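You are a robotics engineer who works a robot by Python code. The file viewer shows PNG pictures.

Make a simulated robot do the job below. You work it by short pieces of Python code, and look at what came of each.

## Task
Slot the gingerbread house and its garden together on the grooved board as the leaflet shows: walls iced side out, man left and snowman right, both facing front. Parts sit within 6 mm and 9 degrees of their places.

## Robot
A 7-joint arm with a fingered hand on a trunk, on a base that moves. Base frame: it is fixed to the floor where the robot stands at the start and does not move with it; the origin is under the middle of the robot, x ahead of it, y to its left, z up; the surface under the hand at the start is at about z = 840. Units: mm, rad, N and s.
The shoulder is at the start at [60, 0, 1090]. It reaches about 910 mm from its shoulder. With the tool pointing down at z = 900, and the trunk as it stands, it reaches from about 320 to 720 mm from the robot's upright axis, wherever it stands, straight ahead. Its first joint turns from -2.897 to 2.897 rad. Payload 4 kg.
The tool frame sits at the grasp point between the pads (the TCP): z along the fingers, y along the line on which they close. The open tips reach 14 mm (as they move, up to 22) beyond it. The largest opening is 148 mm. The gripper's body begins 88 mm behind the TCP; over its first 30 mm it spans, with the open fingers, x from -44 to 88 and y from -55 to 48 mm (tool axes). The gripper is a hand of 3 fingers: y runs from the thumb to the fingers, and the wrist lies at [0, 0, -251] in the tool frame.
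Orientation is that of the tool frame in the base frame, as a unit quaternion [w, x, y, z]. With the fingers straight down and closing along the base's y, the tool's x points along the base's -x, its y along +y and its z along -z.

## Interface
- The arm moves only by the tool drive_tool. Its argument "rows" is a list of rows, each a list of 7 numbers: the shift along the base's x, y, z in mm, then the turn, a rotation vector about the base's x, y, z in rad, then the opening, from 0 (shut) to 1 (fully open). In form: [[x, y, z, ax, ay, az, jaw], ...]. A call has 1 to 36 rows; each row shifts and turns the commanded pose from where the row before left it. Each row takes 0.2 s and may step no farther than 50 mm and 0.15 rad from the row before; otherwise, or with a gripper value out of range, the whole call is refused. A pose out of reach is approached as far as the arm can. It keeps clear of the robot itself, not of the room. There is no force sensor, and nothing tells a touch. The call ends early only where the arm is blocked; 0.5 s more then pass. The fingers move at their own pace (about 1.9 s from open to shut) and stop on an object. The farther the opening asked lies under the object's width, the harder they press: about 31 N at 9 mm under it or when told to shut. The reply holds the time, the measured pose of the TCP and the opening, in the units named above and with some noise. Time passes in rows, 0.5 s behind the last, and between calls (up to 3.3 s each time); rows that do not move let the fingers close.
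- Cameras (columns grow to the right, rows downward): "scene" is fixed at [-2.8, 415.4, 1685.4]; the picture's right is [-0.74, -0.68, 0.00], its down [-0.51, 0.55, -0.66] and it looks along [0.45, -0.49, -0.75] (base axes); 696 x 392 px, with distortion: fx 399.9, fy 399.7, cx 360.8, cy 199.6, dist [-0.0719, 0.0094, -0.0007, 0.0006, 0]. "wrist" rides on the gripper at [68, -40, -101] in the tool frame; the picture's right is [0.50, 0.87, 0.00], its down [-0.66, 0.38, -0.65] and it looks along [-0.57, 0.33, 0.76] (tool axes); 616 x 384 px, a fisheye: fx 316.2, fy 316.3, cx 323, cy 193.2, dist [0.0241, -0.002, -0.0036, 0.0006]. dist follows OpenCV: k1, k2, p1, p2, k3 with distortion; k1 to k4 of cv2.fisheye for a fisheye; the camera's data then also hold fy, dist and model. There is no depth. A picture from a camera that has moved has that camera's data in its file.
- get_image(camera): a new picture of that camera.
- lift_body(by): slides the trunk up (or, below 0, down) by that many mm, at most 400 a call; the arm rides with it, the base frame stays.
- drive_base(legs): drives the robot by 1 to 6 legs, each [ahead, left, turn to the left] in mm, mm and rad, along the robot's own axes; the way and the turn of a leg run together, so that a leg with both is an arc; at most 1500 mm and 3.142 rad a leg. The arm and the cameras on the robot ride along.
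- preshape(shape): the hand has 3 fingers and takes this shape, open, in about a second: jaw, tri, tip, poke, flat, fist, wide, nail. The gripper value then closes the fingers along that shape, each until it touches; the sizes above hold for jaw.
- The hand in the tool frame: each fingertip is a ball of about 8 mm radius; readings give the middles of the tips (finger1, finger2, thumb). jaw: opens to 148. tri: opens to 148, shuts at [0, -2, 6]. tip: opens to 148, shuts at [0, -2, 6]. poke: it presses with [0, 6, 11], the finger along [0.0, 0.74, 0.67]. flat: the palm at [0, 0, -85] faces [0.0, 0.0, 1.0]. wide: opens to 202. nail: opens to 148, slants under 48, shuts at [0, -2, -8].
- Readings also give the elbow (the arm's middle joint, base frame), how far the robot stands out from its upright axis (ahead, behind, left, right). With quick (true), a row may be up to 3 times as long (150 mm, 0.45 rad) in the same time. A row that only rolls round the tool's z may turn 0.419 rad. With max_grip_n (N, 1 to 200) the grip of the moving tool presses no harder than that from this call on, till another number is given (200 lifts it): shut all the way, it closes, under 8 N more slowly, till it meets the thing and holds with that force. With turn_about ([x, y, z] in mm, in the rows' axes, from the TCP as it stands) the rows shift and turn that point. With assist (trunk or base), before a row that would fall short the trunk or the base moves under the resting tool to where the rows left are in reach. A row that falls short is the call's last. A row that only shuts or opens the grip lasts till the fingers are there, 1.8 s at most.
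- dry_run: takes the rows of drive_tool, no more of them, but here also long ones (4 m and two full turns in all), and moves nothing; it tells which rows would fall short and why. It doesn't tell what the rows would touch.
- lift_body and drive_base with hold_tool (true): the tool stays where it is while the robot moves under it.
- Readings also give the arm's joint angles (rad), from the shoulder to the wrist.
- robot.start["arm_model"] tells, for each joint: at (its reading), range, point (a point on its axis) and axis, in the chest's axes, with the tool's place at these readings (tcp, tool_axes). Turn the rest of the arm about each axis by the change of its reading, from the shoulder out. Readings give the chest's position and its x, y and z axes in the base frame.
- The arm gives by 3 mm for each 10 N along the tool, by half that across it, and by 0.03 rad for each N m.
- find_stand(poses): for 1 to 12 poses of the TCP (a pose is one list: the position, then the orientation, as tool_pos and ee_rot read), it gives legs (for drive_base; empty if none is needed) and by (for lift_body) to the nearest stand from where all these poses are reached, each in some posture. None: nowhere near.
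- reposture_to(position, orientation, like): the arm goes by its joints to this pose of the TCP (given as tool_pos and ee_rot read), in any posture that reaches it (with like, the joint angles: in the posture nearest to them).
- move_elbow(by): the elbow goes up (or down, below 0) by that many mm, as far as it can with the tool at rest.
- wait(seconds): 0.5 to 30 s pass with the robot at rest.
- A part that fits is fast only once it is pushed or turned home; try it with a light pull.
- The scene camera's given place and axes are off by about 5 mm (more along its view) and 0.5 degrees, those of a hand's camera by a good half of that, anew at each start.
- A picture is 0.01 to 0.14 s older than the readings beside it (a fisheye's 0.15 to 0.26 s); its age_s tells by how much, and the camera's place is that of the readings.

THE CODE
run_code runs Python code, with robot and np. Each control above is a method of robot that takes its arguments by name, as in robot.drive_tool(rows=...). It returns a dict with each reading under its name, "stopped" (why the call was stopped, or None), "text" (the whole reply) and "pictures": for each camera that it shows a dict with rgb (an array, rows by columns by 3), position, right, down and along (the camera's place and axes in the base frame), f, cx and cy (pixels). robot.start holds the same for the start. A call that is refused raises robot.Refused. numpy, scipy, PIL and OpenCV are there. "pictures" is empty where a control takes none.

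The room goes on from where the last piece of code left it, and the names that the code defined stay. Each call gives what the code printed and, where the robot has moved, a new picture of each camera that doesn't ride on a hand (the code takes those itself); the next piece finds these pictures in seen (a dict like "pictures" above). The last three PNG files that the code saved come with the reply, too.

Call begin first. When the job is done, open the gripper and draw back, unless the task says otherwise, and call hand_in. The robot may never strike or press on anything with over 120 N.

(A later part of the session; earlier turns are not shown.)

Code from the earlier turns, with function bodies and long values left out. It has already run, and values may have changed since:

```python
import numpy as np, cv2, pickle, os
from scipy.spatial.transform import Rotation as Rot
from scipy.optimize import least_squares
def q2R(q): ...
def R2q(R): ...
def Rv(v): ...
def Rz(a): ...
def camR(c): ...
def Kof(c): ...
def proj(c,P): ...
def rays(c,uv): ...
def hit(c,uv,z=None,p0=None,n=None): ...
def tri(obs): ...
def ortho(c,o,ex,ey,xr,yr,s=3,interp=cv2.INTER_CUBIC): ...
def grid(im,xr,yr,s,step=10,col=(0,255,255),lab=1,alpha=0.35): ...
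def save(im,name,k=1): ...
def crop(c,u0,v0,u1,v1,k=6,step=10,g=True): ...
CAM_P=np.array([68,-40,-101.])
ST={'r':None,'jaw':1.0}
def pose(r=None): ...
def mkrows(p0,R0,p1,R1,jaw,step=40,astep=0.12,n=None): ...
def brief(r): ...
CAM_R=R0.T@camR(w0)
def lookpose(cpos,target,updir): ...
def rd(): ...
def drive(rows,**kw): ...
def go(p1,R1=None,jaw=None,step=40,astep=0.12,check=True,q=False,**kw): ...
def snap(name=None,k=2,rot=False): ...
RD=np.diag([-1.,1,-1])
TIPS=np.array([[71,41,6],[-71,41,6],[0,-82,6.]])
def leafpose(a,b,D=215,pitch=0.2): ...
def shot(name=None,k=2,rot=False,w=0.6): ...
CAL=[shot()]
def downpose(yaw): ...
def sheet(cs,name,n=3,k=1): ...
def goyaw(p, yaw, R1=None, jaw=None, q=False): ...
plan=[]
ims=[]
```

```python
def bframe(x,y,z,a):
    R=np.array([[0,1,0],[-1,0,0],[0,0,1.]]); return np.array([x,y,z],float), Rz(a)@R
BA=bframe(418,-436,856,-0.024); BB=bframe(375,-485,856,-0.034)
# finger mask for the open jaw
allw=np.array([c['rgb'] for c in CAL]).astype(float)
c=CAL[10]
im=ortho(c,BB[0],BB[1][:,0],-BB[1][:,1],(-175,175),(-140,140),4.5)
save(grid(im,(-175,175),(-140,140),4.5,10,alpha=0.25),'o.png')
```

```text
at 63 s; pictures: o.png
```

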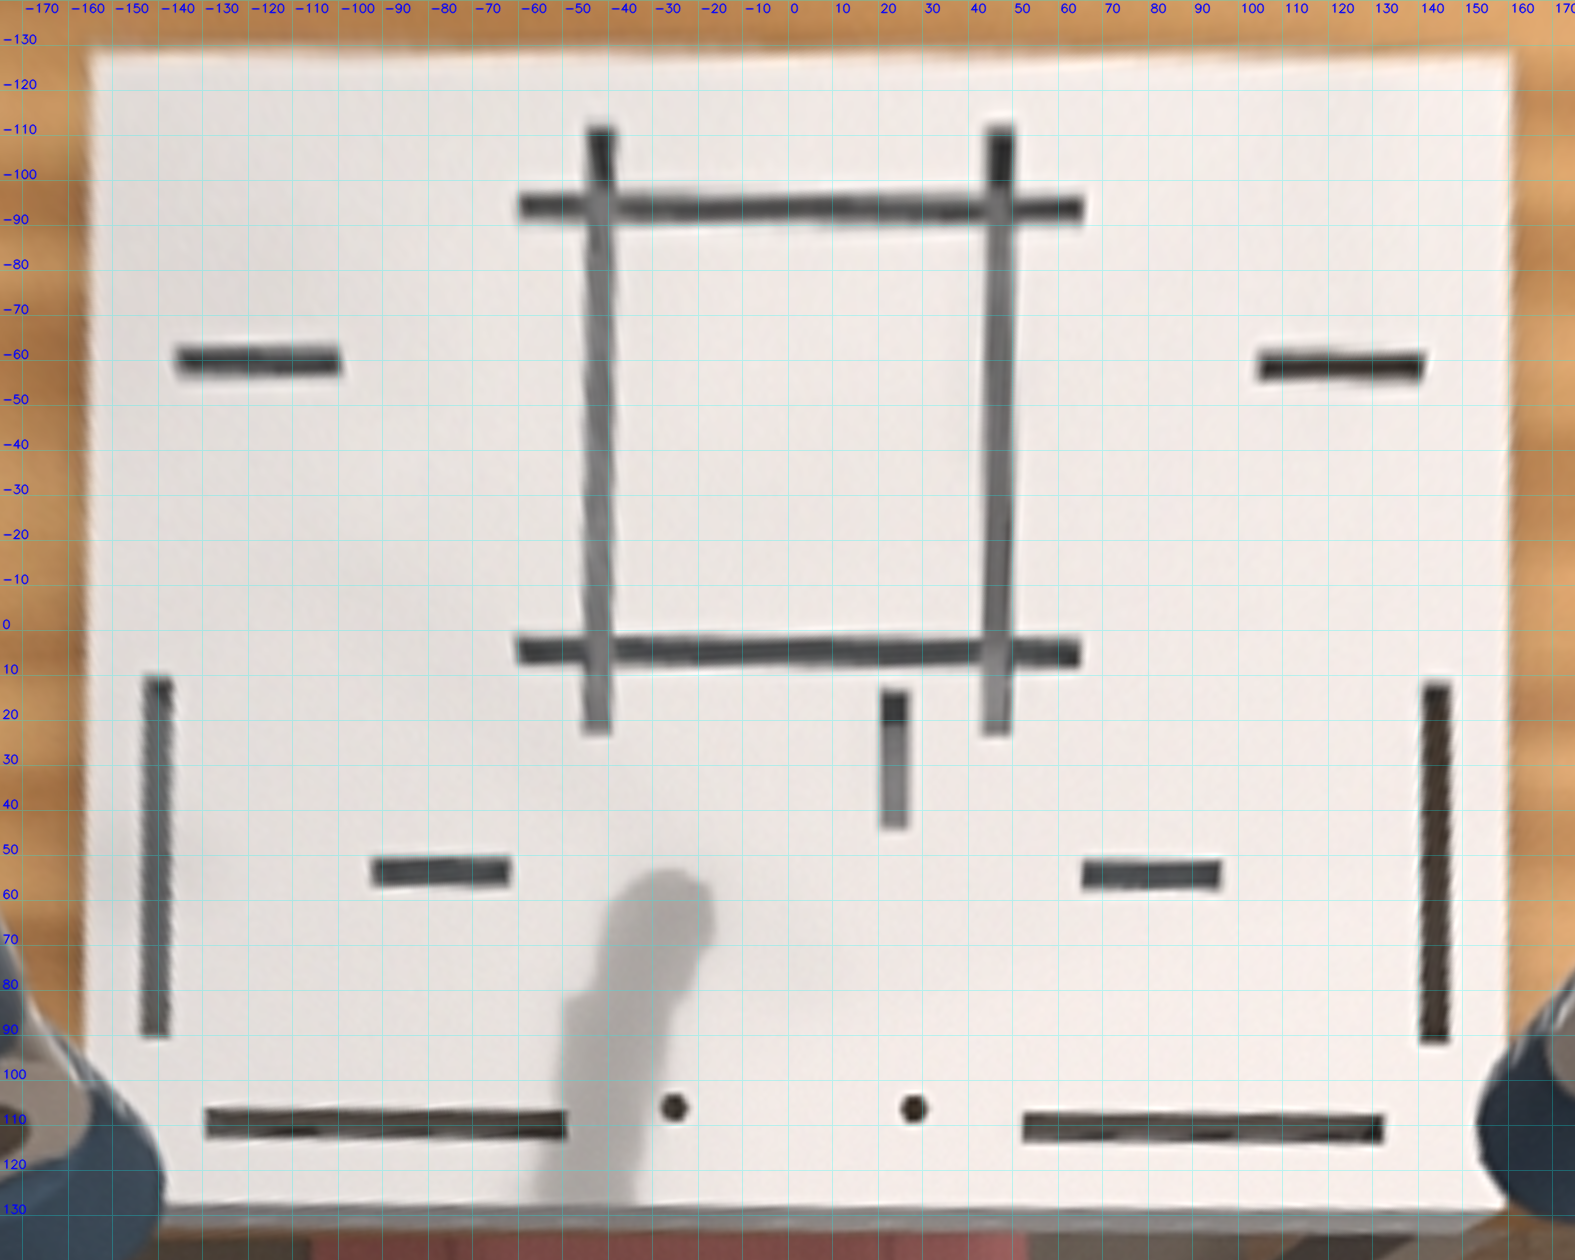

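```python
lib4 = r'''
from scipy.ndimage import map_coordinates, gaussian_filter1d, gaussian_filter
MASK_OPEN=np.zeros((384,616),np.uint8)
for poly in [[(105,58),(172,58),(172,105),(160,190),(205,325),(220,350),(300,340),(300,255),(346,255),(346,340),(432,345),(450,310),(490,180),(475,90),(480,58),(542,58),(565,160),(560,230),(535,384),(115,384),(85,200),(85,150)]]:
    cv2.fillPoly(MASK_OPEN,[np.array(poly,np.int32)],1)
def gray(c):
    if 'g' not in c: c['g']=c['rgb'].astype(float)@np.array([.3,.5,.2])
    return c['g']
def setcam(c,pos,R):
    d=dict(c); d['position']=np.array(pos); d['right'],d['down'],d['along']=R.T; return d
def edges(c,P,N,T,rng=3.0,img=None,sign=-1,thr=12,mask=None,avg=1.0):
    """P points, N 3d direction across the edge, T along it. sign -1: the picture gets darker along N. Gives index, pixel, normal, strength"""
    img=gray(c) if img is None else img
    uv=proj(c,P); t=proj(c,P+T*0.5)-uv; t/=np.linalg.norm(t,axis=1)[:,None]+1e-9
    n=np.c_[-t[:,1],t[:,0]]; n*=np.sign(((proj(c,P+N*0.5)-uv)*n).sum(1))[:,None]
    s=np.arange(-rng-1.5,rng+1.51,0.25); prof=0
    for a in (-avg,0,avg):
        X=uv[:,0,None]+n[:,0,None]*s+t[:,0,None]*a; Y=uv[:,1,None]+n[:,1,None]*s+t[:,1,None]*a
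        prof=prof+map_coordinates(img,[Y,X],order=3,mode='nearest')/3
    g=gaussian_filter1d(prof,2.0,axis=1,order=1,mode='nearest')*4
    g=np.abs(g) if sign==0 else g*sign
    gi=g[:,6:-6]; k=gi.argmax(1)+6; i=np.arange(len(P))
    a,b,cc=g[i,k-1],g[i,k],g[i,k+1]; den=a-2*b+cc; off=np.where(np.abs(den)>1e-9,0.5*(a-cc)/np.where(den==0,1,den),0)
    d=s[k]+np.clip(off,-1,1)*0.25
    ok=(b>thr)&(b>=a)&(b>=cc)&(uv[:,0]>6)&(uv[:,0]<img.shape[1]-7)&(uv[:,1]>5)&(uv[:,1]<img.shape[0]-6)
    if mask is not None:
        ok&=mask[np.clip(uv[:,1].round().astype(int),0,mask.shape[0]-1),np.clip(uv[:,0].round().astype(int),0,mask.shape[1]-1)]==0
    return np.where(ok)[0],(uv+n*d[:,None])[ok],n[ok],b[ok]
GN=['w','su','sv','sl','gf','gb','gl','du','dv','dl','tu','tv','tl','mu','mv','ml','fu','fv','fl','hu','hv']
G0=np.array([6.5,44.5,44.7,135,-4.5,94,125,22,-28.5,31,120,59.5,37,79,-54,31,142,-51,80,91,-110.])
def grooves(G):
    g=dict(zip(GN,G))
    return dict(wallL=(-g['su'],g['sv'],g['sl'],1),wallR=(g['su'],g['sv'],g['sl'],1),front=(0,g['gf'],g['gl'],0),back=(0,g['gb'],g['gl'],0),door=(g['du'],g['dv'],g['dl'],1),
      treeL=(-g['tu'],g['tv'],g['tl'],0),treeR=(g['tu'],g['tv'],g['tl'],0),man=(-g['mu'],g['mv'],g['ml'],0),snow=(g['mu'],g['mv'],g['ml'],0),
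      fenL=(-g['fu'],g['fv'],g['fl'],1),fenR=(g['fu'],g['fv'],g['fl'],1),fenFL=(-g['hu'],g['hv'],g['fl'],0),fenFR=(g['hu'],g['hv'],g['fl'],0))
def bpts(G,names=None):
    P=[];N=[];T=[];w=G[0]
    for k,(u,v,l,d) in grooves(G).items():
        if names is not None and k not in names: continue
        a=np.array([0,1.,0]) if d else np.array([1.,0,0]); b=np.array([1.,0,0]) if d else np.array([0,1.,0]); c0=np.array([u,v,0.])
        fs={'wall':[-.45,-.26,-.18,-.09,0,.09,.18,.26,.45],'fron':[-.45,-.26,-.18,-.09,0,.09,.18,.26,.45],'back':[-.45,-.26,-.18,-.09,0,.09,.18,.26,.45]}.get(k[:4],[-.42,-.28,-.14,0,.14,.28,.42] if k[:3]=='fen' else [-.33,-.11,.11,.33])
        for sg in (-1,1):
            for f in fs: P.append(c0+a*f*l+b*sg*w/2); N.append(-sg*b); T.append(a)
            P.append(c0+a*sg*l/2); N.append(-sg*a); T.append(b)
    return np.array(P),np.array(N),np.array(T)
def bframe(x,y,z,a):
    R=np.array([[0,1,0],[-1,0,0],[0,0,1.]]); return np.array([x,y,z],float), Rz(a)@R
def draw(c,polys,box=None,k=4,cols=None,g=False):
    box=box or (0,0,c['rgb'].shape[1],c['rgb'].shape[0])
    im=crop(c,*box,k=k,g=g)
    for i,P in enumerate(polys):
        P=np.array(P,float); col=cols[i] if cols else (0,255,0)
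        if len(P)==1:
            u=(proj(c,P)[0]-box[:2])*k; cv2.circle(im,tuple(int(round(x*16)) for x in u),3*16,col,1,cv2.LINE_AA,4); continue
        Q=np.vstack([np.linspace(P[j],P[j+1],8) for j in range(len(P)-1)])
        u=(proj(c,Q)-box[:2])*k
        cv2.polylines(im,[np.round(u*16).astype(np.int32)],False,col,1,cv2.LINE_AA,4)
    return im
def gpolys(B,G,names=None):
    out=[];w=G[0]
    for k,(u,v,l,d) in grooves(G).items():
        if names is not None and k not in names: continue
        a,b=(w/2,l/2) if d else (l/2,w/2)
        out.append(B[0]+np.array([[u-a,v-b,0],[u+a,v-b,0],[u+a,v+b,0],[u-a,v+b,0],[u-a,v-b,0]])@B[1].T)
    return out
'''
open('lib4.py','w').write(lib4); exec(lib4)
def fitcam_board(c,B,G,rngs=(5,3,2),mask=MASK_OPEN,names=None,prior=(3,0.02)):
    P,N,T=bpts(G,names); P=B[0]+P@B[1].T; N=N@B[1].T; T=T@B[1].T
    p0=np.array(c['position'],float); R0=camR(c); x=np.zeros(6); gray(c)
    f=lambda x:setcam(c,p0+x[:3],Rv(x[3:])@R0)
    for rg in rngs:
        i,uv,n,b=edges(f(x),P,N,T,rg,mask=mask)
        res=lambda x:np.r_[((proj(f(x),P[i])-uv)*n).sum(1)/0.3,x[:3]/prior[0],x[3:]/prior[1]]
        x=least_squares(res,x,loss='soft_l1',x_scale=[1,1,1,.005,.005,.005]).x
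    return f(x),x,(i,uv,n),np.median(np.abs(res(x)[:-6]))*0.3
BA=bframe(418,-437.5,856,-0.026); BB=bframe(375,-486.5,856,-0.037)
OBS=[]
for c in CAL:
    B=BA if c['id']<=21 else BB
    c2,x,o,e=fitcam_board(c,B,G0); OBS.append(o); print(c['id'],x[:3],np.degrees(x[3:]),len(o[0]),round(e,2))
```

```text
16 [ 0.69 -1.91  0.28] [0.   0.12 0.14] 165 0.16
17 [ 0.49 -2.65 -0.57] [ 0.11 -0.05  0.28] 183 0.11
18 [-1.15 -2.89 -1.33] [ 0.25 -0.08  0.19] 130 0.13
19 [-0.63 -2.08  0.24] [ 0.07 -0.09  0.21] 170 0.15
20 [-1.37 -1.13 -0.28] [-0.01 -0.07  0.22] 140 0.1
21 [-0.91 -1.37 -2.05] [-0.12 -0.12  0.28] 184 0.11
22 [-1.15 -0.65 -1.07] [-0.06 -0.14  0.19] 138 0.12
23 [-0.68 -2.11  0.17] [ 0.24 -0.03  0.28] 128 0.14
24 [-0.17 -0.49 -1.1 ] [0.09 0.07 0.25] 170 0.12
25 [ 0.56 -0.65 -0.55] [ 0.24 -0.06  0.19] 152 0.11
26 [-0.06 -0.43 -0.4 ] [ 0.07 -0.09  0.18] 194 0.15
27 [-1.91  0.22 -0.34] [-0.11 -0.07  0.14] 145 0.11
28 [-1.24  0.85 -1.29] [-0.14 -0.07  0.24] 168 0.13
29 [0.08 0.6  0.  ] [-0.06 -0.05  0.22] 152 0.15
30 [-0.61  0.56 -1.67] [-0.06  0.1   0.16] 189 0.13
31 [ 1.52 -0.06 -0.36] [-0.06  0.14  0.22] 194 0.17
32 [ 0.1   0.49 -1.63] [0.   0.02 0.29] 148 0.11
at 63 s; pictures: none, as the robot has not moved
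```

```python
AM=robot.start['arm_model']
def fk(q,chest,chestR=np.eye(3)):
    R=np.array(AM['tool_axes']).T; p=np.array(AM['tcp'],float)
    for j in range(6,-1,-1):
        ax=np.array(AM['axis'][j]); ax=ax/np.linalg.norm(ax); Rj=Rv(ax*(q[j]-AM['at'][j])); o=np.array(AM['point'][j])
        p=o+Rj@(p-o); R=Rj@R
    return chest+chestR@p, Rot.from_matrix(chestR@R).as_matrix()
def ortho_R(M): return Rot.from_matrix(M).as_matrix()
CAM_R0=ortho_R(np.mean([c['tR'].T@camR(c) for c in CAL],axis=0)); CAM_P0=np.mean([c['tR'].T@(np.array(c['position'])-c['tp']) for c in CAL],axis=0)
print(CAM_P0,CAM_R0)
def src(c,mode):
    if mode=='cam': 
        R=ortho_R(camR(c))@CAM_R0.T; return np.array(c['position'])-R@CAM_P0,R
    if mode=='tool': return c['tp'],c['tR']
    if mode=='fk': return fk(c['q'],np.array([-3.2,-140.9,1090]),Rz(-0.0013))
from scipy.sparse import lil_matrix
def bundle(mode,sp=0.4,sr=0.0015):
    n=len(CAL); S=[src(c,mode) for c in CAL]
    x0=np.r_[np.zeros(6),418,-437.5,-0.026,375,-486.5,-0.037,856,G0,np.zeros(6*n)]; ng=13+len(G0)
    def res(x):
        out=[]; P=bpts(x[13:ng])[0]; cp=CAM_P0+x[:3]; cR=Rv(x[3:6])@CAM_R0
        for j,c in enumerate(CAL):
            B=bframe(x[6],x[7],x[12],x[8]) if c['id']<=21 else bframe(x[9],x[10],x[12],x[11])
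            e=x[ng+6*j:ng+6*j+6]; p=S[j][0]+e[:3]; R=Rv(e[3:])@S[j][1]
            i,uv,nn=OBS[j]; cc=setcam(c,p+R@cp,R@cR)
            out+= [((proj(cc,B[0]+P[i]@B[1].T)-uv)*nn).sum(1)/0.4, e[:3]/sp, e[3:]/sr]
        out.append([(x[ng-2]-91)/50.])
        return np.concatenate(out)
    m=len(res(x0)); J=lil_matrix((m,len(x0)),dtype=int); J[:,:ng]=1; k=0
    for j in range(n):
        l=len(OBS[j][0])+6; J[k:k+l,ng+6*j:ng+6*j+6]=1; k+=l
    xs=np.ones(len(x0)); xs[[3,4,5,8,11]]=.005
    for j in range(n): xs[ng+6*j+3:ng+6*j+6]=.005
    s=least_squares(res,x0,loss='soft_l1',x_scale=xs); x=s.x; E=x[ng:].reshape(n,6)
    print(mode,'cost',round(s.cost,1),'mount',x[:3],np.degrees(x[3:6]),'boards',x[6:13],np.degrees(x[[8,11]]))
    print(' noise',E[:,:3].std(0),np.degrees(E[:,3:].std(0)))
    return x,E,ng
SOL={}
for mode in ['cam','tool','fk']:
    SOL[mode]=bundle(mode)
x,E,ng=SOL['cam']; print(dict(zip(GN,x[13:ng].round(2))))
```

```text
[  68.5   -38.97 -100.68] [[ 0.5  -0.66 -0.57]
 [ 0.87  0.38  0.33]
 [ 0.   -0.65  0.76]]
cam cost 225.9 mount [ 2.02 -1.32 -3.66] [-0.1  -0.05 -0.05] boards [ 421.54 -435.95   -0.03  378.51 -486.63   -0.04  858.09] [-1.66 -2.28]
 noise [0.46 0.34 0.54] [0.04 0.04 0.04]
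tool cost 231.1 mount [ 1.93 -2.02 -4.51] [-0.1  -0.06 -0.22] boards [ 408.18 -435.91   -0.03  364.93 -486.92   -0.04  858.84] [-1.46 -2.11]
 noise [0.54 0.36 0.54] [0.06 0.04 0.07]
fk cost 235.2 mount [ 2.11 -1.91 -5.47] [-0.1  -0.06 -0.07] boards [ 411.11 -437.58   -0.03  368.02 -488.28   -0.04  860.13] [-1.79 -2.43]
 noise [0.42 0.31 0.88] [0.05 0.05 0.06]
{'w': np.float64(6.56), 'su': np.float64(44.83), 'sv': np.float64(41.68), 'sl': np.float64(136.89), 'gf': np.float64(-8.14), 'gb': np.float64(91.51), 'gl': np.float64(126.85), 'du': np.float64(21.95), 'dv': np.float64(-32.06), 'dl': np.float64(31.27), 'tu': np.float64(121.54), 'tv': np.float64(56.62), 'tl': np.float64(37.17), 'mu': np.float64(79.66), 'mv': np.float64(-57.95), 'ml': np.float64(31.26), 'fu': np.float64(143.43), 'fv': np.float64(-54.95), 'fl': np.float64(81.09), 'hu': np.float64(91.61), 'hv': np.float64(-114.68)}
at 63 s; pictures: none, as the robot has not moved
```

```python
x,E,ng=SOL['cam']; G1=x[13:ng].copy(); dv=-4.5-G1[4]
for n_ in ['sv','gf','gb','dv','tv','mv','fv','hv']: G1[GN.index(n_)]+=dv
G0=G1; BB=bframe(378.5-dv,-486.5,858,-0.04)
CAM_P=CAM_P0+x[:3]; 
def tiltpose(yaw,tiltvec,T,dist):
    R=Rv(tiltvec)@downpose(yaw); al=R@CAM_R[:,2]; C=np.array(T,float)-al*dist; p=C-R@CAM_P
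    return p,R,(p+TIPS@R.T)[:,2].min()
T=[400,-487,858]
todo=[(-3.14,[-0.6,0,0],230),(-3.14,[0.45,0,0],270),(-2.6,[0.3,-0.5,0],260),(-1.57,[0.6,0,0],230),(-1.0,[-0.5,0,0],270),(-0.52,[0,0.65,0],250),(0,[0.55,0,0],230),(0,[-0.5,0.3,0],250)]
for yaw,tv,d in todo:
    p,R,zm=tiltpose(yaw,tv,T,d)
    if zm<925: p[2]+=925-zm
    try: goyaw(p,yaw,R)
    except RuntimeError as e: print('skip',p,str(e)[:150]); continue
    c=shot(); CAL.append(c); c2,xx,o,e=fitcam_board(c,BB,G0); OBS.append(o); print(c['id'],xx[:3],np.degrees(xx[3:]),len(o[0]),round(e,2))
sheet(CAL[17:],'sheet.png')
```

```text
t=66 pos [ 458.9 -418.3  976.7] w 148.1 q [-2.05 -0.62 -2.16  1.94 -1.29  1.17  2.11] 
33 [2.23 4.34 2.76] [-0.08  0.15  0.02] 158 0.12
t=68 pos [ 482.6 -486.5  969.4] w 148.1 q [-1.93 -1.22 -1.97  0.85 -0.64  1.71  1.15] 
34 [ 2.08 -1.11  3.19] [-0.07 -0.09  0.02] 168 0.08
t=71 pos [ 390.1 -439.9  976. ] w 148.1 q [-1.12 -1.15 -1.6   1.92 -0.75  0.97  0.73] 
35 [-1.66  0.93  3.94] [-0.06 -0.13 -0.21] 132 0.07
t=73 pos [ 363.3 -478.2  970. ] w 148.1 q [-1.54 -1.21 -1.82  1.26 -0.6   1.7  -0.41] 
36 [-1.47 -0.64  5.37] [ 0.01 -0.16  0.01] 136 0.06
t=76 pos [ 314.5 -399.7  969.1] w 148.1 q [-1.33 -0.56 -1.61  2.4  -1.31  1.09  0.01] 
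37 [-2.7   3.45  1.67] [-0.01  0.    0.04] 165 0.12
t=79 pos [ 388.2 -489.2  980.6] w 148.1 q [-2.06 -1.11 -2.1   1.08 -1.03  2.01 -1.26] 
38 [1.93 0.71 4.25] [ 0.08 -0.15  0.04] 152 0.14
t=81 pos [ 338.7 -555.   973.7] w 148.1 q [-1.62 -1.22 -1.96  0.94 -0.62  1.83 -2.21] 
39 [-2.21 -3.25  1.42] [ 0.15 -0.19 -0.06] 159 0.07
t=84 pos [ 358.3 -477.5  967.9] w 148.1 q [-1.84 -0.68 -2.12  1.91 -1.2   1.35 -1.31] 
40 [0.04 1.56 4.99] [0.04 0.05 0.03] 130 0.06
at 84 s; pictures: scene, sheet.png
```

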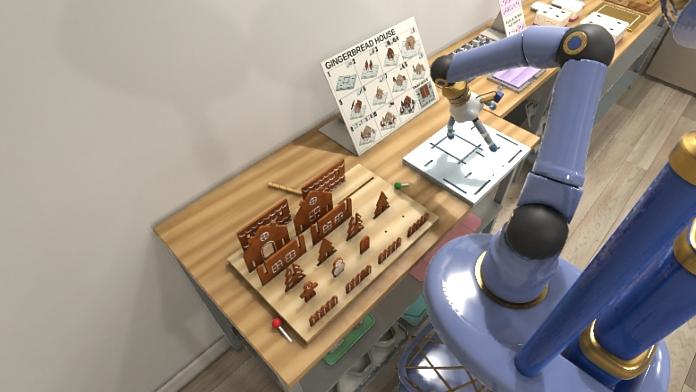

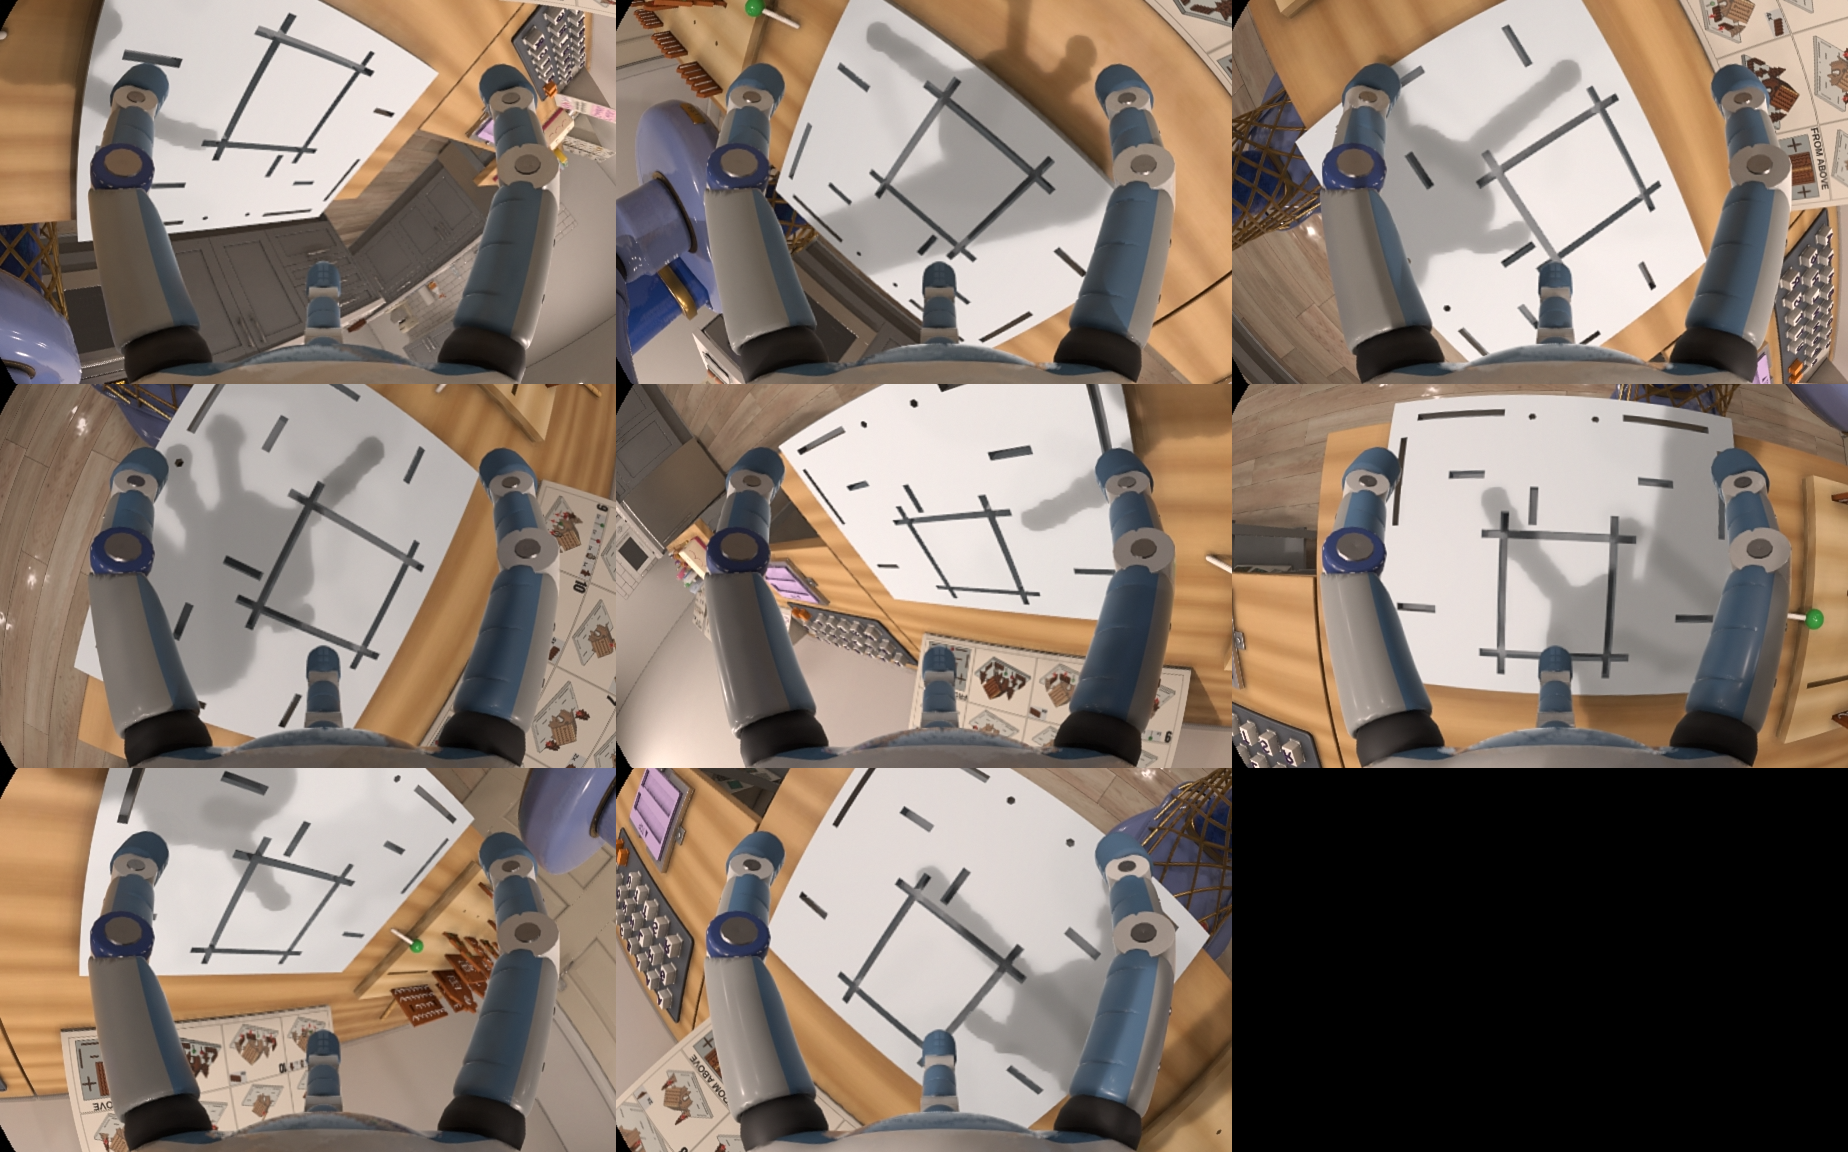

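```python
def src(c,mode):
    if mode=='cam': 
        R=ortho_R(camR(c))@CAM_R0.T; return np.array(c['position'])-R@CAM_P0,R
    if mode=='tool': return c['tp'],c['tR']
    if mode=='fk': return fk(c['q'],np.array([-3.2,-140.9,1090]),Rz(-0.0013))
    if mode=='avg':
        S=[src(c,m) for m in ('cam','tool')]
        return np.mean([s[0] for s in S],0), ortho_R(np.mean([s[1] for s in S],0))
def bundle(mode,sp=0.4,sr=0.0012):
    n=len(CAL); S=[src(c,mode) for c in CAL]
    x0=np.r_[np.zeros(6),418,-437.5,-0.026,375,-486.5,-0.037,856,G0,np.zeros(6*n)]; ng=13+len(G0)
    def res(x):
        out=[]; P=bpts(x[13:ng])[0]; cp=CAM_P0+x[:3]; cR=Rv(x[3:6])@CAM_R0
        for j,c in enumerate(CAL):
            B=bframe(x[6],x[7],x[12],x[8]) if c['id']<=21 else bframe(x[9],x[10],x[12],x[11])
            e=x[ng+6*j:ng+6*j+6]; p=S[j][0]+e[:3]; R=Rv(e[3:])@S[j][1]
            i,uv,nn=OBS[j]; cc=setcam(c,p+R@cp,R@cR)
            out+= [((proj(cc,B[0]+P[i]@B[1].T)-uv)*nn).sum(1)/0.4, e[:3]/sp, e[3:]/sr]
        out.append([(x[13+4]+4.5)/.1])
        return np.concatenate(out)
    xs=np.ones(len(x0)); xs[[3,4,5,8,11]]=.005
    for j in range(n): xs[ng+6*j+3:ng+6*j+6]=.005
    s=least_squares(res,x0,loss='soft_l1',x_scale=xs); x=s.x; E=x[ng:].reshape(n,6)
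    print(mode,'cost',round(s.cost,1),'mount',x[:3],np.degrees(x[3:6]),'boards',x[6:13],np.degrees(x[[8,11]]))
    print(' noise',E[:,:3].std(0),np.degrees(E[:,3:].std(0)))
    return x,E,ng
for mode in ['cam','tool','avg','fk']:
    SOL[mode]=bundle(mode)
x,E,ng=SOL['avg']; print({k:float(v) for k,v in zip(GN,x[13:ng].round(2))})
print(np.c_[SOL['cam'][1][:,:3],SOL['tool'][1][:,:3],SOL['fk'][1][:,:3],[c['chest']-[-3.2,-140.9,1090] for c in CAL]])
```

```text
cam cost 328.4 mount [ 2.32 -1.69 -5.18] [-0.09 -0.05 -0.13] boards [ 417.88 -435.85   -0.03  374.72 -486.73   -0.04  859.09] [-1.59 -2.2 ]
 noise [0.48 0.35 0.64] [0.03 0.04 0.05]
tool cost 339.3 mount [ 2.24 -2.22 -5.68] [-0.1  -0.05 -0.17] boards [ 417.34 -436.25   -0.03  374.12 -487.11   -0.04  859.57] [-1.5  -2.15]
 noise [0.51 0.53 0.53] [0.05 0.05 0.07]
avg cost 309.5 mount [ 2.12 -1.88 -5.24] [-0.09 -0.05 -0.14] boards [ 417.66 -436.05   -0.03  374.41 -486.9    -0.04  859.4 ] [-1.55 -2.18]
 noise [0.32 0.32 0.42] [0.03 0.03 0.04]
fk cost 342.5 mount [ 2.03 -2.18 -5.71] [-0.11 -0.06 -0.16] boards [ 416.63 -437.77   -0.03  373.43 -488.54   -0.04  860.59] [-1.7  -2.35]
 noise [0.38 0.28 0.98] [0.05 0.04 0.05]
{'w': 6.57, 'su': 44.91, 'sv': 45.41, 'sl': 137.11, 'gf': -4.5, 'gb': 95.32, 'gl': 127.07, 'du': 21.96, 'dv': -28.45, 'dl': 31.33, 'tu': 121.74, 'tv': 60.36, 'tl': 37.24, 'mu': 79.78, 'mv': -54.39, 'ml': 31.32, 'fu': 143.65, 'fv': -51.38, 'fl': 81.19, 'hu': 91.74, 'hv': -111.21}
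[[-0.21 -0.19  0.53 -0.18  0.21  0.29  0.06 -0.13  2.04 -0.1  -0.6   0.  ]
 [ 0.45 -0.27  0.39  0.22 -0.6   0.74  0.24  0.08  1.48 -0.1  -0.6   0.  ]
 [-0.04  0.05 -0.8   0.48  0.15 -0.34 -0.52  0.26 -0.27 -0.4   0.2   0.3 ]
 [-0.02  0.23  0.77 -1.68 -0.38  0.99  0.32  0.02  0.7  -0.4   0.2   0.8 ]
 [ 0.02 -0.03 -0.12 -0.02  0.12  0.4  -1.02 -0.79 -0.35  0.   -0.2  -1.2 ]
 [-0.08  0.21 -0.67  0.08  0.18 -0.54  0.2   0.18 -0.69  0.   -0.2  -1.2 ]
 [ 0.36  0.03 -0.81  0.32  1.45  0.32 -0.31 -0.1   0.12  0.3   0.5   0.7 ]
 [-0.37 -0.58  0.3   0.88 -0.22 -0.16  0.82  0.5   0.32  0.3   0.5   0.7 ]
 [-0.09  0.08 -0.19 -0.52  0.18  0.11 -0.23  0.06  0.51  0.3   0.4   0.9 ]
 [ 0.92  0.33  0.22  0.13  0.73 -1.15 -0.27 -0.12  0.52 -0.3   2.3   1.3 ]
 [-0.02  0.01  0.62  0.1   0.06 -0.35 -0.2  -0.39  0.59 -0.3   2.3   1.5 ]
 [-0.9  -0.71  0.15  0.05  0.18 -0.45 -0.21  0.3   0.36 -0.2   2.3   0.9 ]
 [-0.47 -0.26 -0.61  0.03 -0.09  0.49  0.54  0.03  1.11 -0.2   2.3   0.9 ]
 [ 0.21 -0.55  0.13  0.4  -0.22 -0.65 -0.27  0.12 -0.7  -0.2   0.6  -1.4 ]
 [-0.5   0.27 -0.42  0.73  0.05  0.11  0.13  0.25 -0.7  -0.2   0.7  -1.4 ]
 [ 0.93 -0.89  0.27 -0.16 -0.24 -0.31 -0.12 -0.57  0.91 -0.3   0.6   1.1 ]
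 [-0.34  0.26 -1.26 -0.52  0.12  0.58 -0.08  0.16 -1.68  0.    0.5  -1.6 ]
 [-0.15  0.33  0.91 -0.47  0.91 -0.85  0.31  0.05 -1.23  0.    0.6  -1.6 ]
 [ 0.22 -0.26 -0.74 -0.18  0.62 -0.28  0.42  0.06 -0.95  0.    0.5  -1.6 ]
 [-0.01  0.16 -0.07  0.   -0.6  -0.37 -0.06 -0.   -1.31 -0.1   0.5  -1.6 ]
 [ 0.02  0.28  1.4   0.61 -0.51  0.2   0.34 -0.23 -0.67  0.    0.5  -1.4 ]
 [-0.81 -0.07 -0.78 -0.34 -1.08 -0.14 -0.07 -0.33 -1.12  0.    0.6  -1.4 ]
 [ 1.15  0.6   0.03 -0.73 -0.65  0.66 -0.02  0.12  0.47  1.1   1.2  -0.2 ]
 [ 0.19  0.17 -0.25 -0.09 -0.15  0.05  0.39  0.1   1.32  0.1   0.2   1.1 ]
 [ 0.21 -0.07  0.8   0.08  0.21  0.67 -0.39 -0.18 -1.37  1.1   0.8  -2.6 ]]
at 84 s; pictures: none, as the robot has not moved
```

```python
x,E,ng=SOL['avg']; G=x[13:ng].copy(); CAM_P=CAM_P0+x[:3]; CAM_R=Rv(x[3:6])@CAM_R0; B=bframe(x[9],x[10],x[12],x[11]); BZ=x[12]
print(CAM_P)
def fix(c):
    if 'hp' not in c:
        c['hp'],c['hR']=src(c,'avg'); c['raw']=(np.array(c['position']),camR(c))
        c['position']=c['hp']+c['hR']@CAM_P; c['right'],c['down'],c['along']=(c['hR']@CAM_R).T
    return c
_shot=shot
def shot(*a,**k): return fix(_shot(*a,**k))
def toolcam(c): return setcam(c,CAM_P,CAM_R)
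def circ(cam,P,r):
    v=np.array(P)-cam['position']; v/=np.linalg.norm(v); a=np.cross(v,[0.1,0.2,1]); a/=np.linalg.norm(a); b=np.cross(v,a)
    t=np.linspace(0,2*np.pi,25)[:,None]; return P+r*(np.cos(t)*a+np.sin(t)*b)
c=toolcam(CAL[10]); save(draw(c,[circ(c,t,8) for t in c['tips']],k=2.5),'w.png')
RK=[]
goyaw([330,-300,1080],-0.52)
for p,yaw,tv in [([330,-130,1060],-0.52,[0,0,0]),([330,0,1060],-0.52,[0,0,0]),([330,140,1060],-0.52,[0,0,0])]:
    try: goyaw(p,yaw,Rv(tv)@downpose(yaw))
    except RuntimeError as e: print('skip',p,str(e)[:150]); continue
    RK.append(shot())
sheet(RK,'sheet.png',2,1.5)
```

```text
[  70.62  -40.86 -105.92]
t=86 pos [ 330.1 -300.5 1082.1] w 148.1 q [-0.91 -0.36 -1.19  2.07 -0.36  1.23 -1.18] 
t=88 pos [ 329.4 -130.4 1061. ] w 148.1 q [-0.95 -0.29 -0.77  2.25 -0.23  1.12 -0.74] 
t=89 pos [ 327.9   -3.2 1059.1] w 148.1 q [-1.07 -0.12 -0.55  2.16 -0.07  1.09 -0.5 ] 
t=91 pos [ 332.7  143.1 1060.6] w 148.1 q [-1.16  0.17 -0.4   1.85  0.07  1.13 -0.31]
at 92 s; pictures: scene, w.png, sheet.png
```

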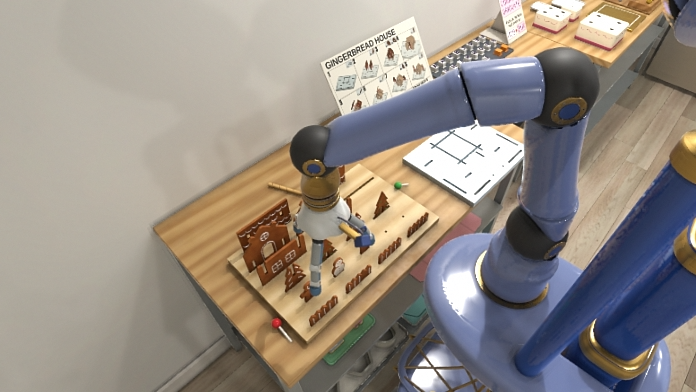

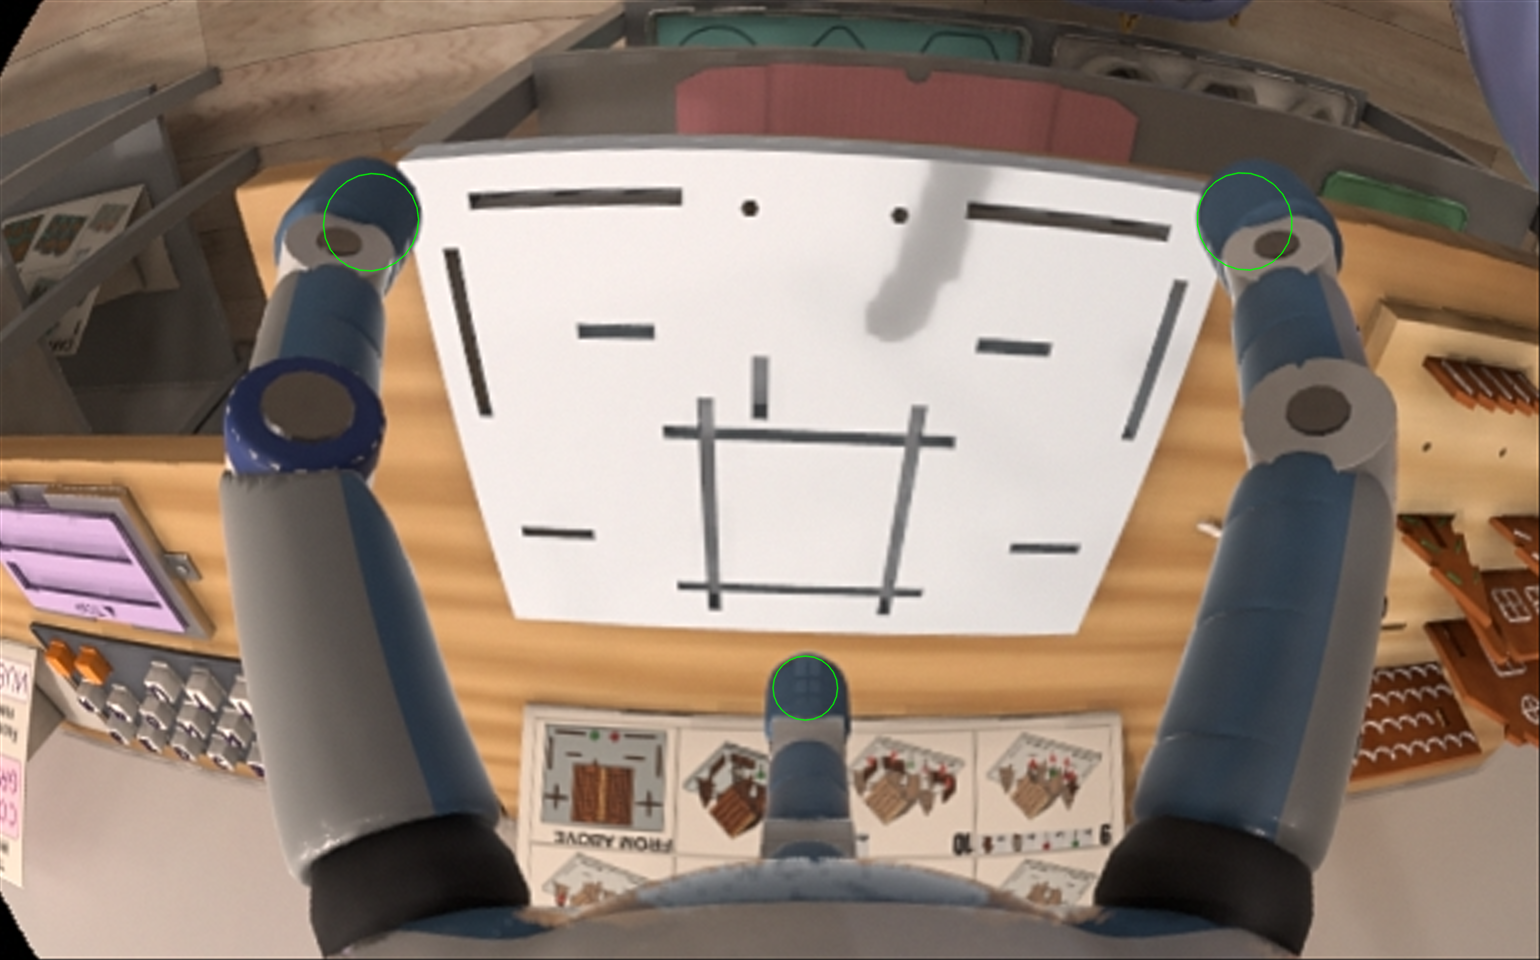

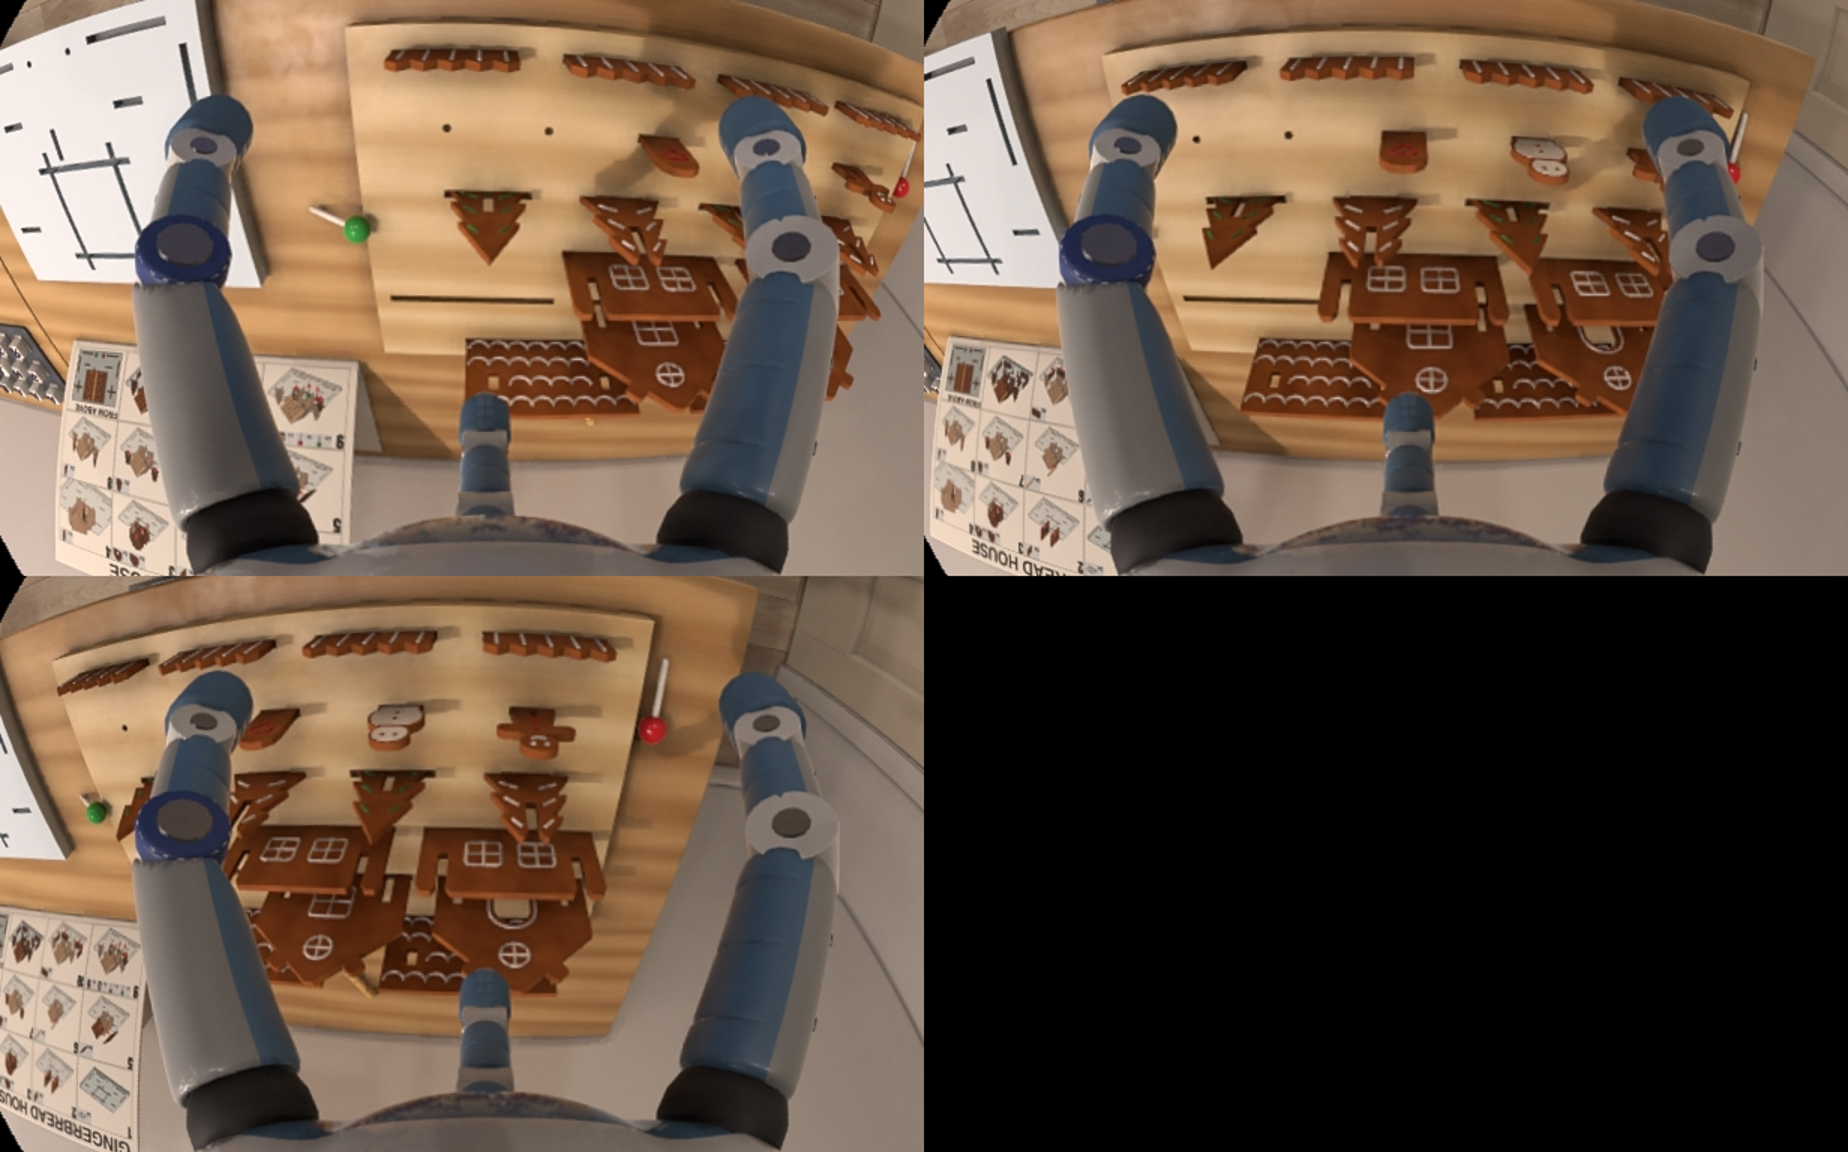

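```python
def camlook(C,T,zmin=1005,up=[-1,0,0]):
    p,R=lookpose(np.array(C,float),T,up); zm=(p+TIPS@R.T)[:,2].min()-8
    if zm<zmin: p[2]+=zmin-zm
    return p,R
for C,T in [([360,150,1100],[520,150,900]),([480,150,1140],[540,150,900]),([570,100,1150],[590,100,900]),([570,-90,1150],[600,-90,900]),([480,0,1140],[540,0,900]),([360,0,1100],[520,0,900])]:
    p,R=camlook(C,T)
    try: goyaw(p,-0.52,R)
    except RuntimeError as e: print('skip',p,str(e)[:250]); continue
    RK.append(shot())
sheet(RK[3:],'sheet.png',2,1.5)
```

```text
t=93 pos [ 438.6  148.6 1021.7] w 148.1 q [-0.96  0.48 -0.45  1.56  0.24  1.19 -0.59] 
t=95 pos [ 501.4  149.3 1054.8] w 148.1 q [-0.44  1.03  0.15  0.52  0.12  2.   -0.47] 
skip [ 572.94   99.8  1066.42] would fall short: row 1, 2, 3 (row 1: joint 6 at its end (1 is at the shoulder); short by 29.0 mm and 0.052 rad; no clear posture reaches the last pose from here; it does with the base 200.0 mm ahead and 0.0 to the left; with assist the robot looks f
skip [ 578.23  -90.2  1063.91] would fall short: row 2, 4, 5, 6, 7 (row 2: joint 6 at its end (1 is at the shoulder); short by 34.0 mm and 0.017 rad; no clear posture reaches the last pose from here; it does with the base 100.0 mm ahead and 0.0 to the left; it does with the tool t
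t=97 pos [ 505.6   -2.8 1056. ] w 148.1 q [-0.18  0.75  0.12  1.03  0.04  1.82 -0.75] 
t=98 pos [ 436.9    3.8 1022.1] w 148.1 q [-0.24  0.25  0.13  1.86 -0.02  1.07 -0.68]
at 99 s; pictures: scene, sheet.png
```

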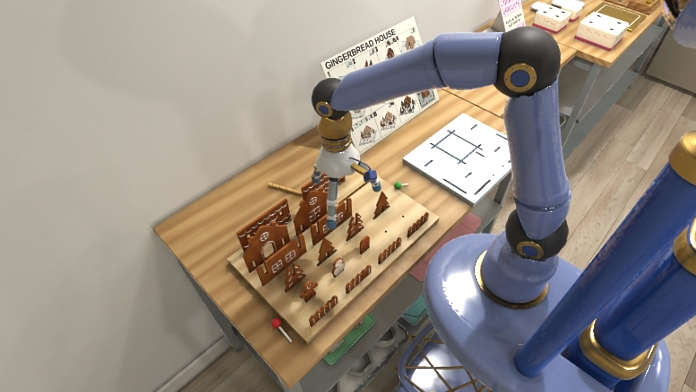

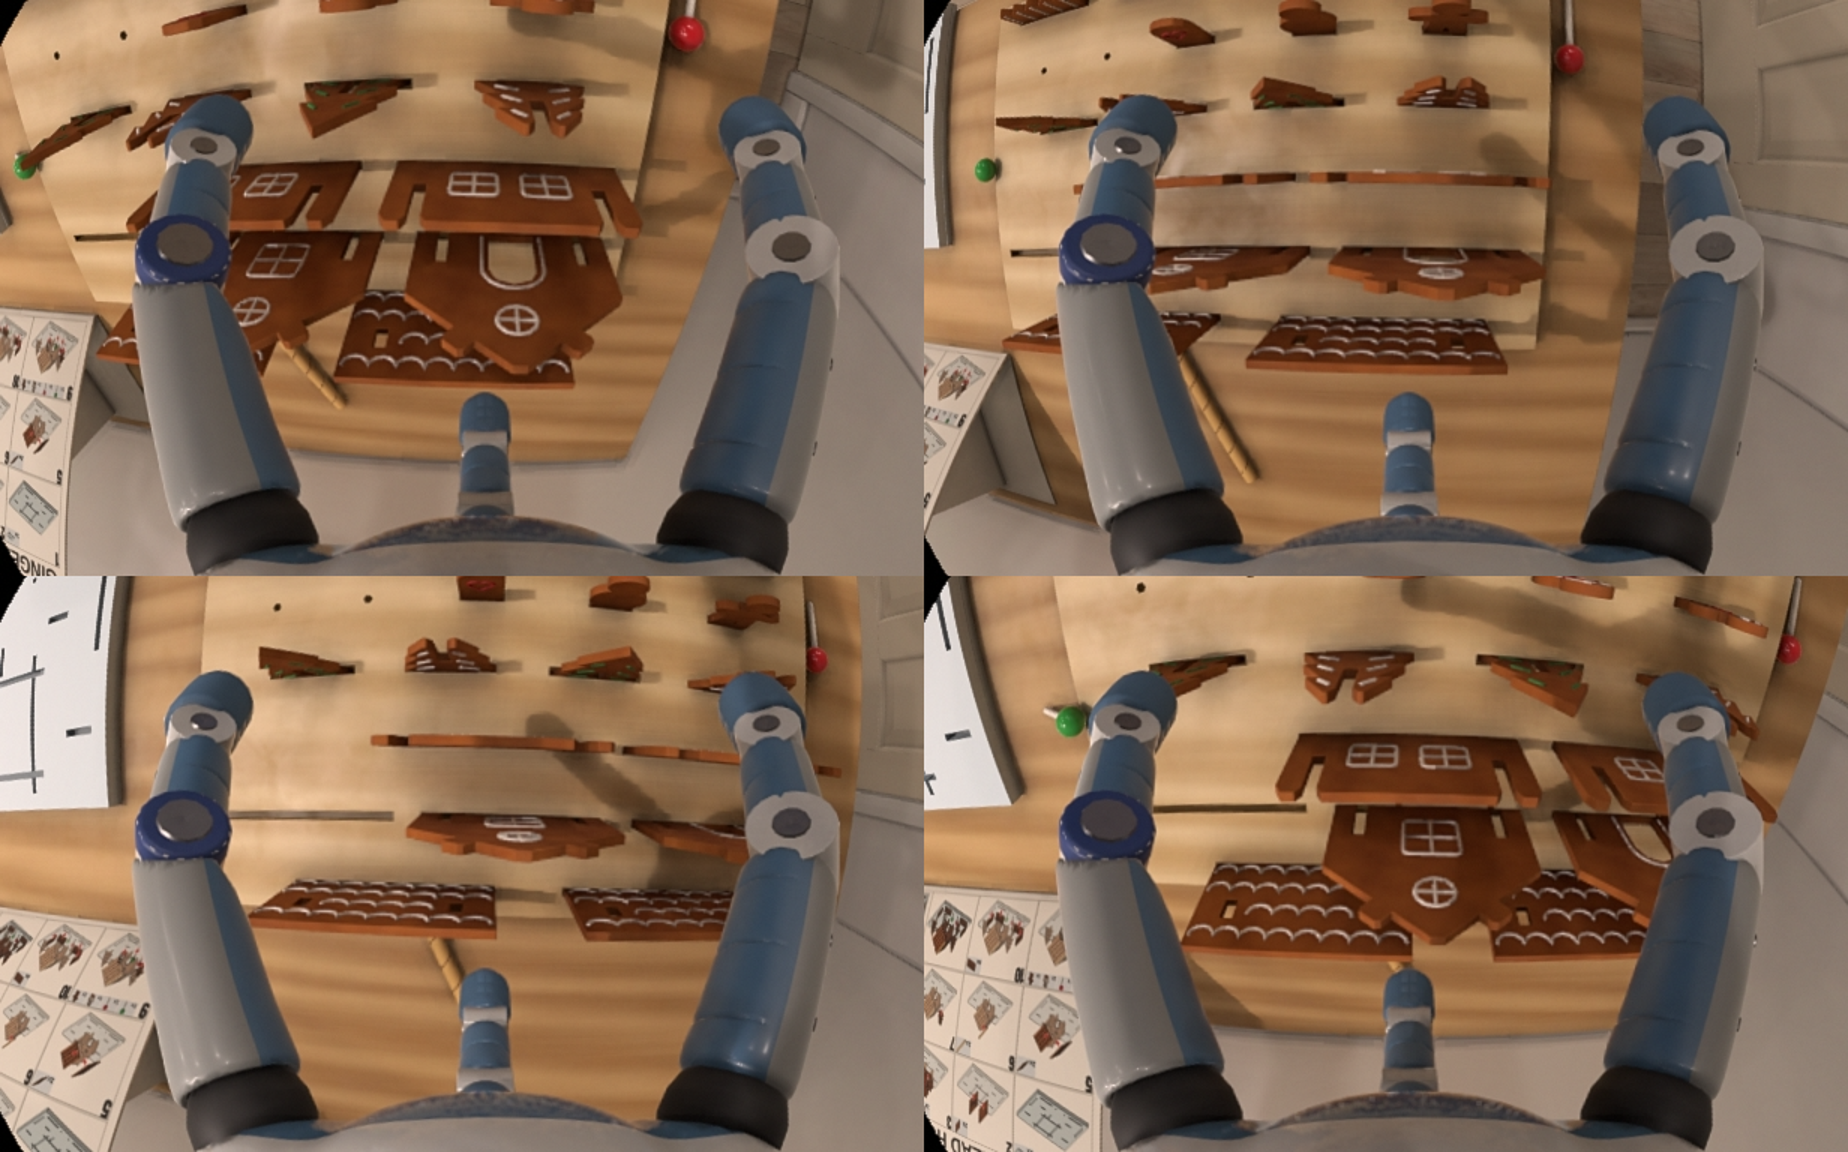

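```python
def blob(c,u,v,r=5):
    g=gray(c); u0,v0=int(round(u)),int(round(v)); p=g[v0-r:v0+r+1,u0-r:u0+r+1]; w=np.clip(np.percentile(p,70)-p-15,0,None)
    Y,X=np.mgrid[-r:r+1,-r:r+1]; return np.array([u0+(w*X).sum()/w.sum(),v0+(w*Y).sum()/w.sum()])
H=[]
for h in [[(0,447/1.5,128/1.5),(1,(1197-924)/1.5,139/1.5),(3,56/1.5,55/1.5),(4,(1044-924)/1.5,70/1.5),(5,277/1.5,(607-576)/1.5)],[(0,549/1.5,131/1.5),(1,(1289-924)/1.5,135/1.5),(3,123/1.5,35/1.5),(4,(1107-924)/1.5,56/1.5),(5,368/1.5,(599-576)/1.5),(6,(1140-924)/1.5,(587-576)/1.5)]]:
    P,e=tri([(RK[i],blob(RK[i],u,v)) for i,u,v in h]); print(P,e); H.append(P)
RZ=np.mean(H,0)[2]
ims=[]
for i in [0,1,4,5]:
    im=ortho(RK[i],[0,0,RZ],[0,-1,0],[-1,0,0],(-300,300),(-660,-260),1.55); ims.append(dict(rgb=grid(im,(-300,300),(-660,-260),1.55,20)))
sheet(ims,'sheet.png',2)
```

```text
[ 368.33 -154.62  858.76] [0.19, 0.63, 1.18, 1.3, 1.39]
[368.91 -91.32 871.25] [6.29, 9.36, 13.82, 11.25, 8.49, 61.82]
at 99 s; pictures: sheet.png
```

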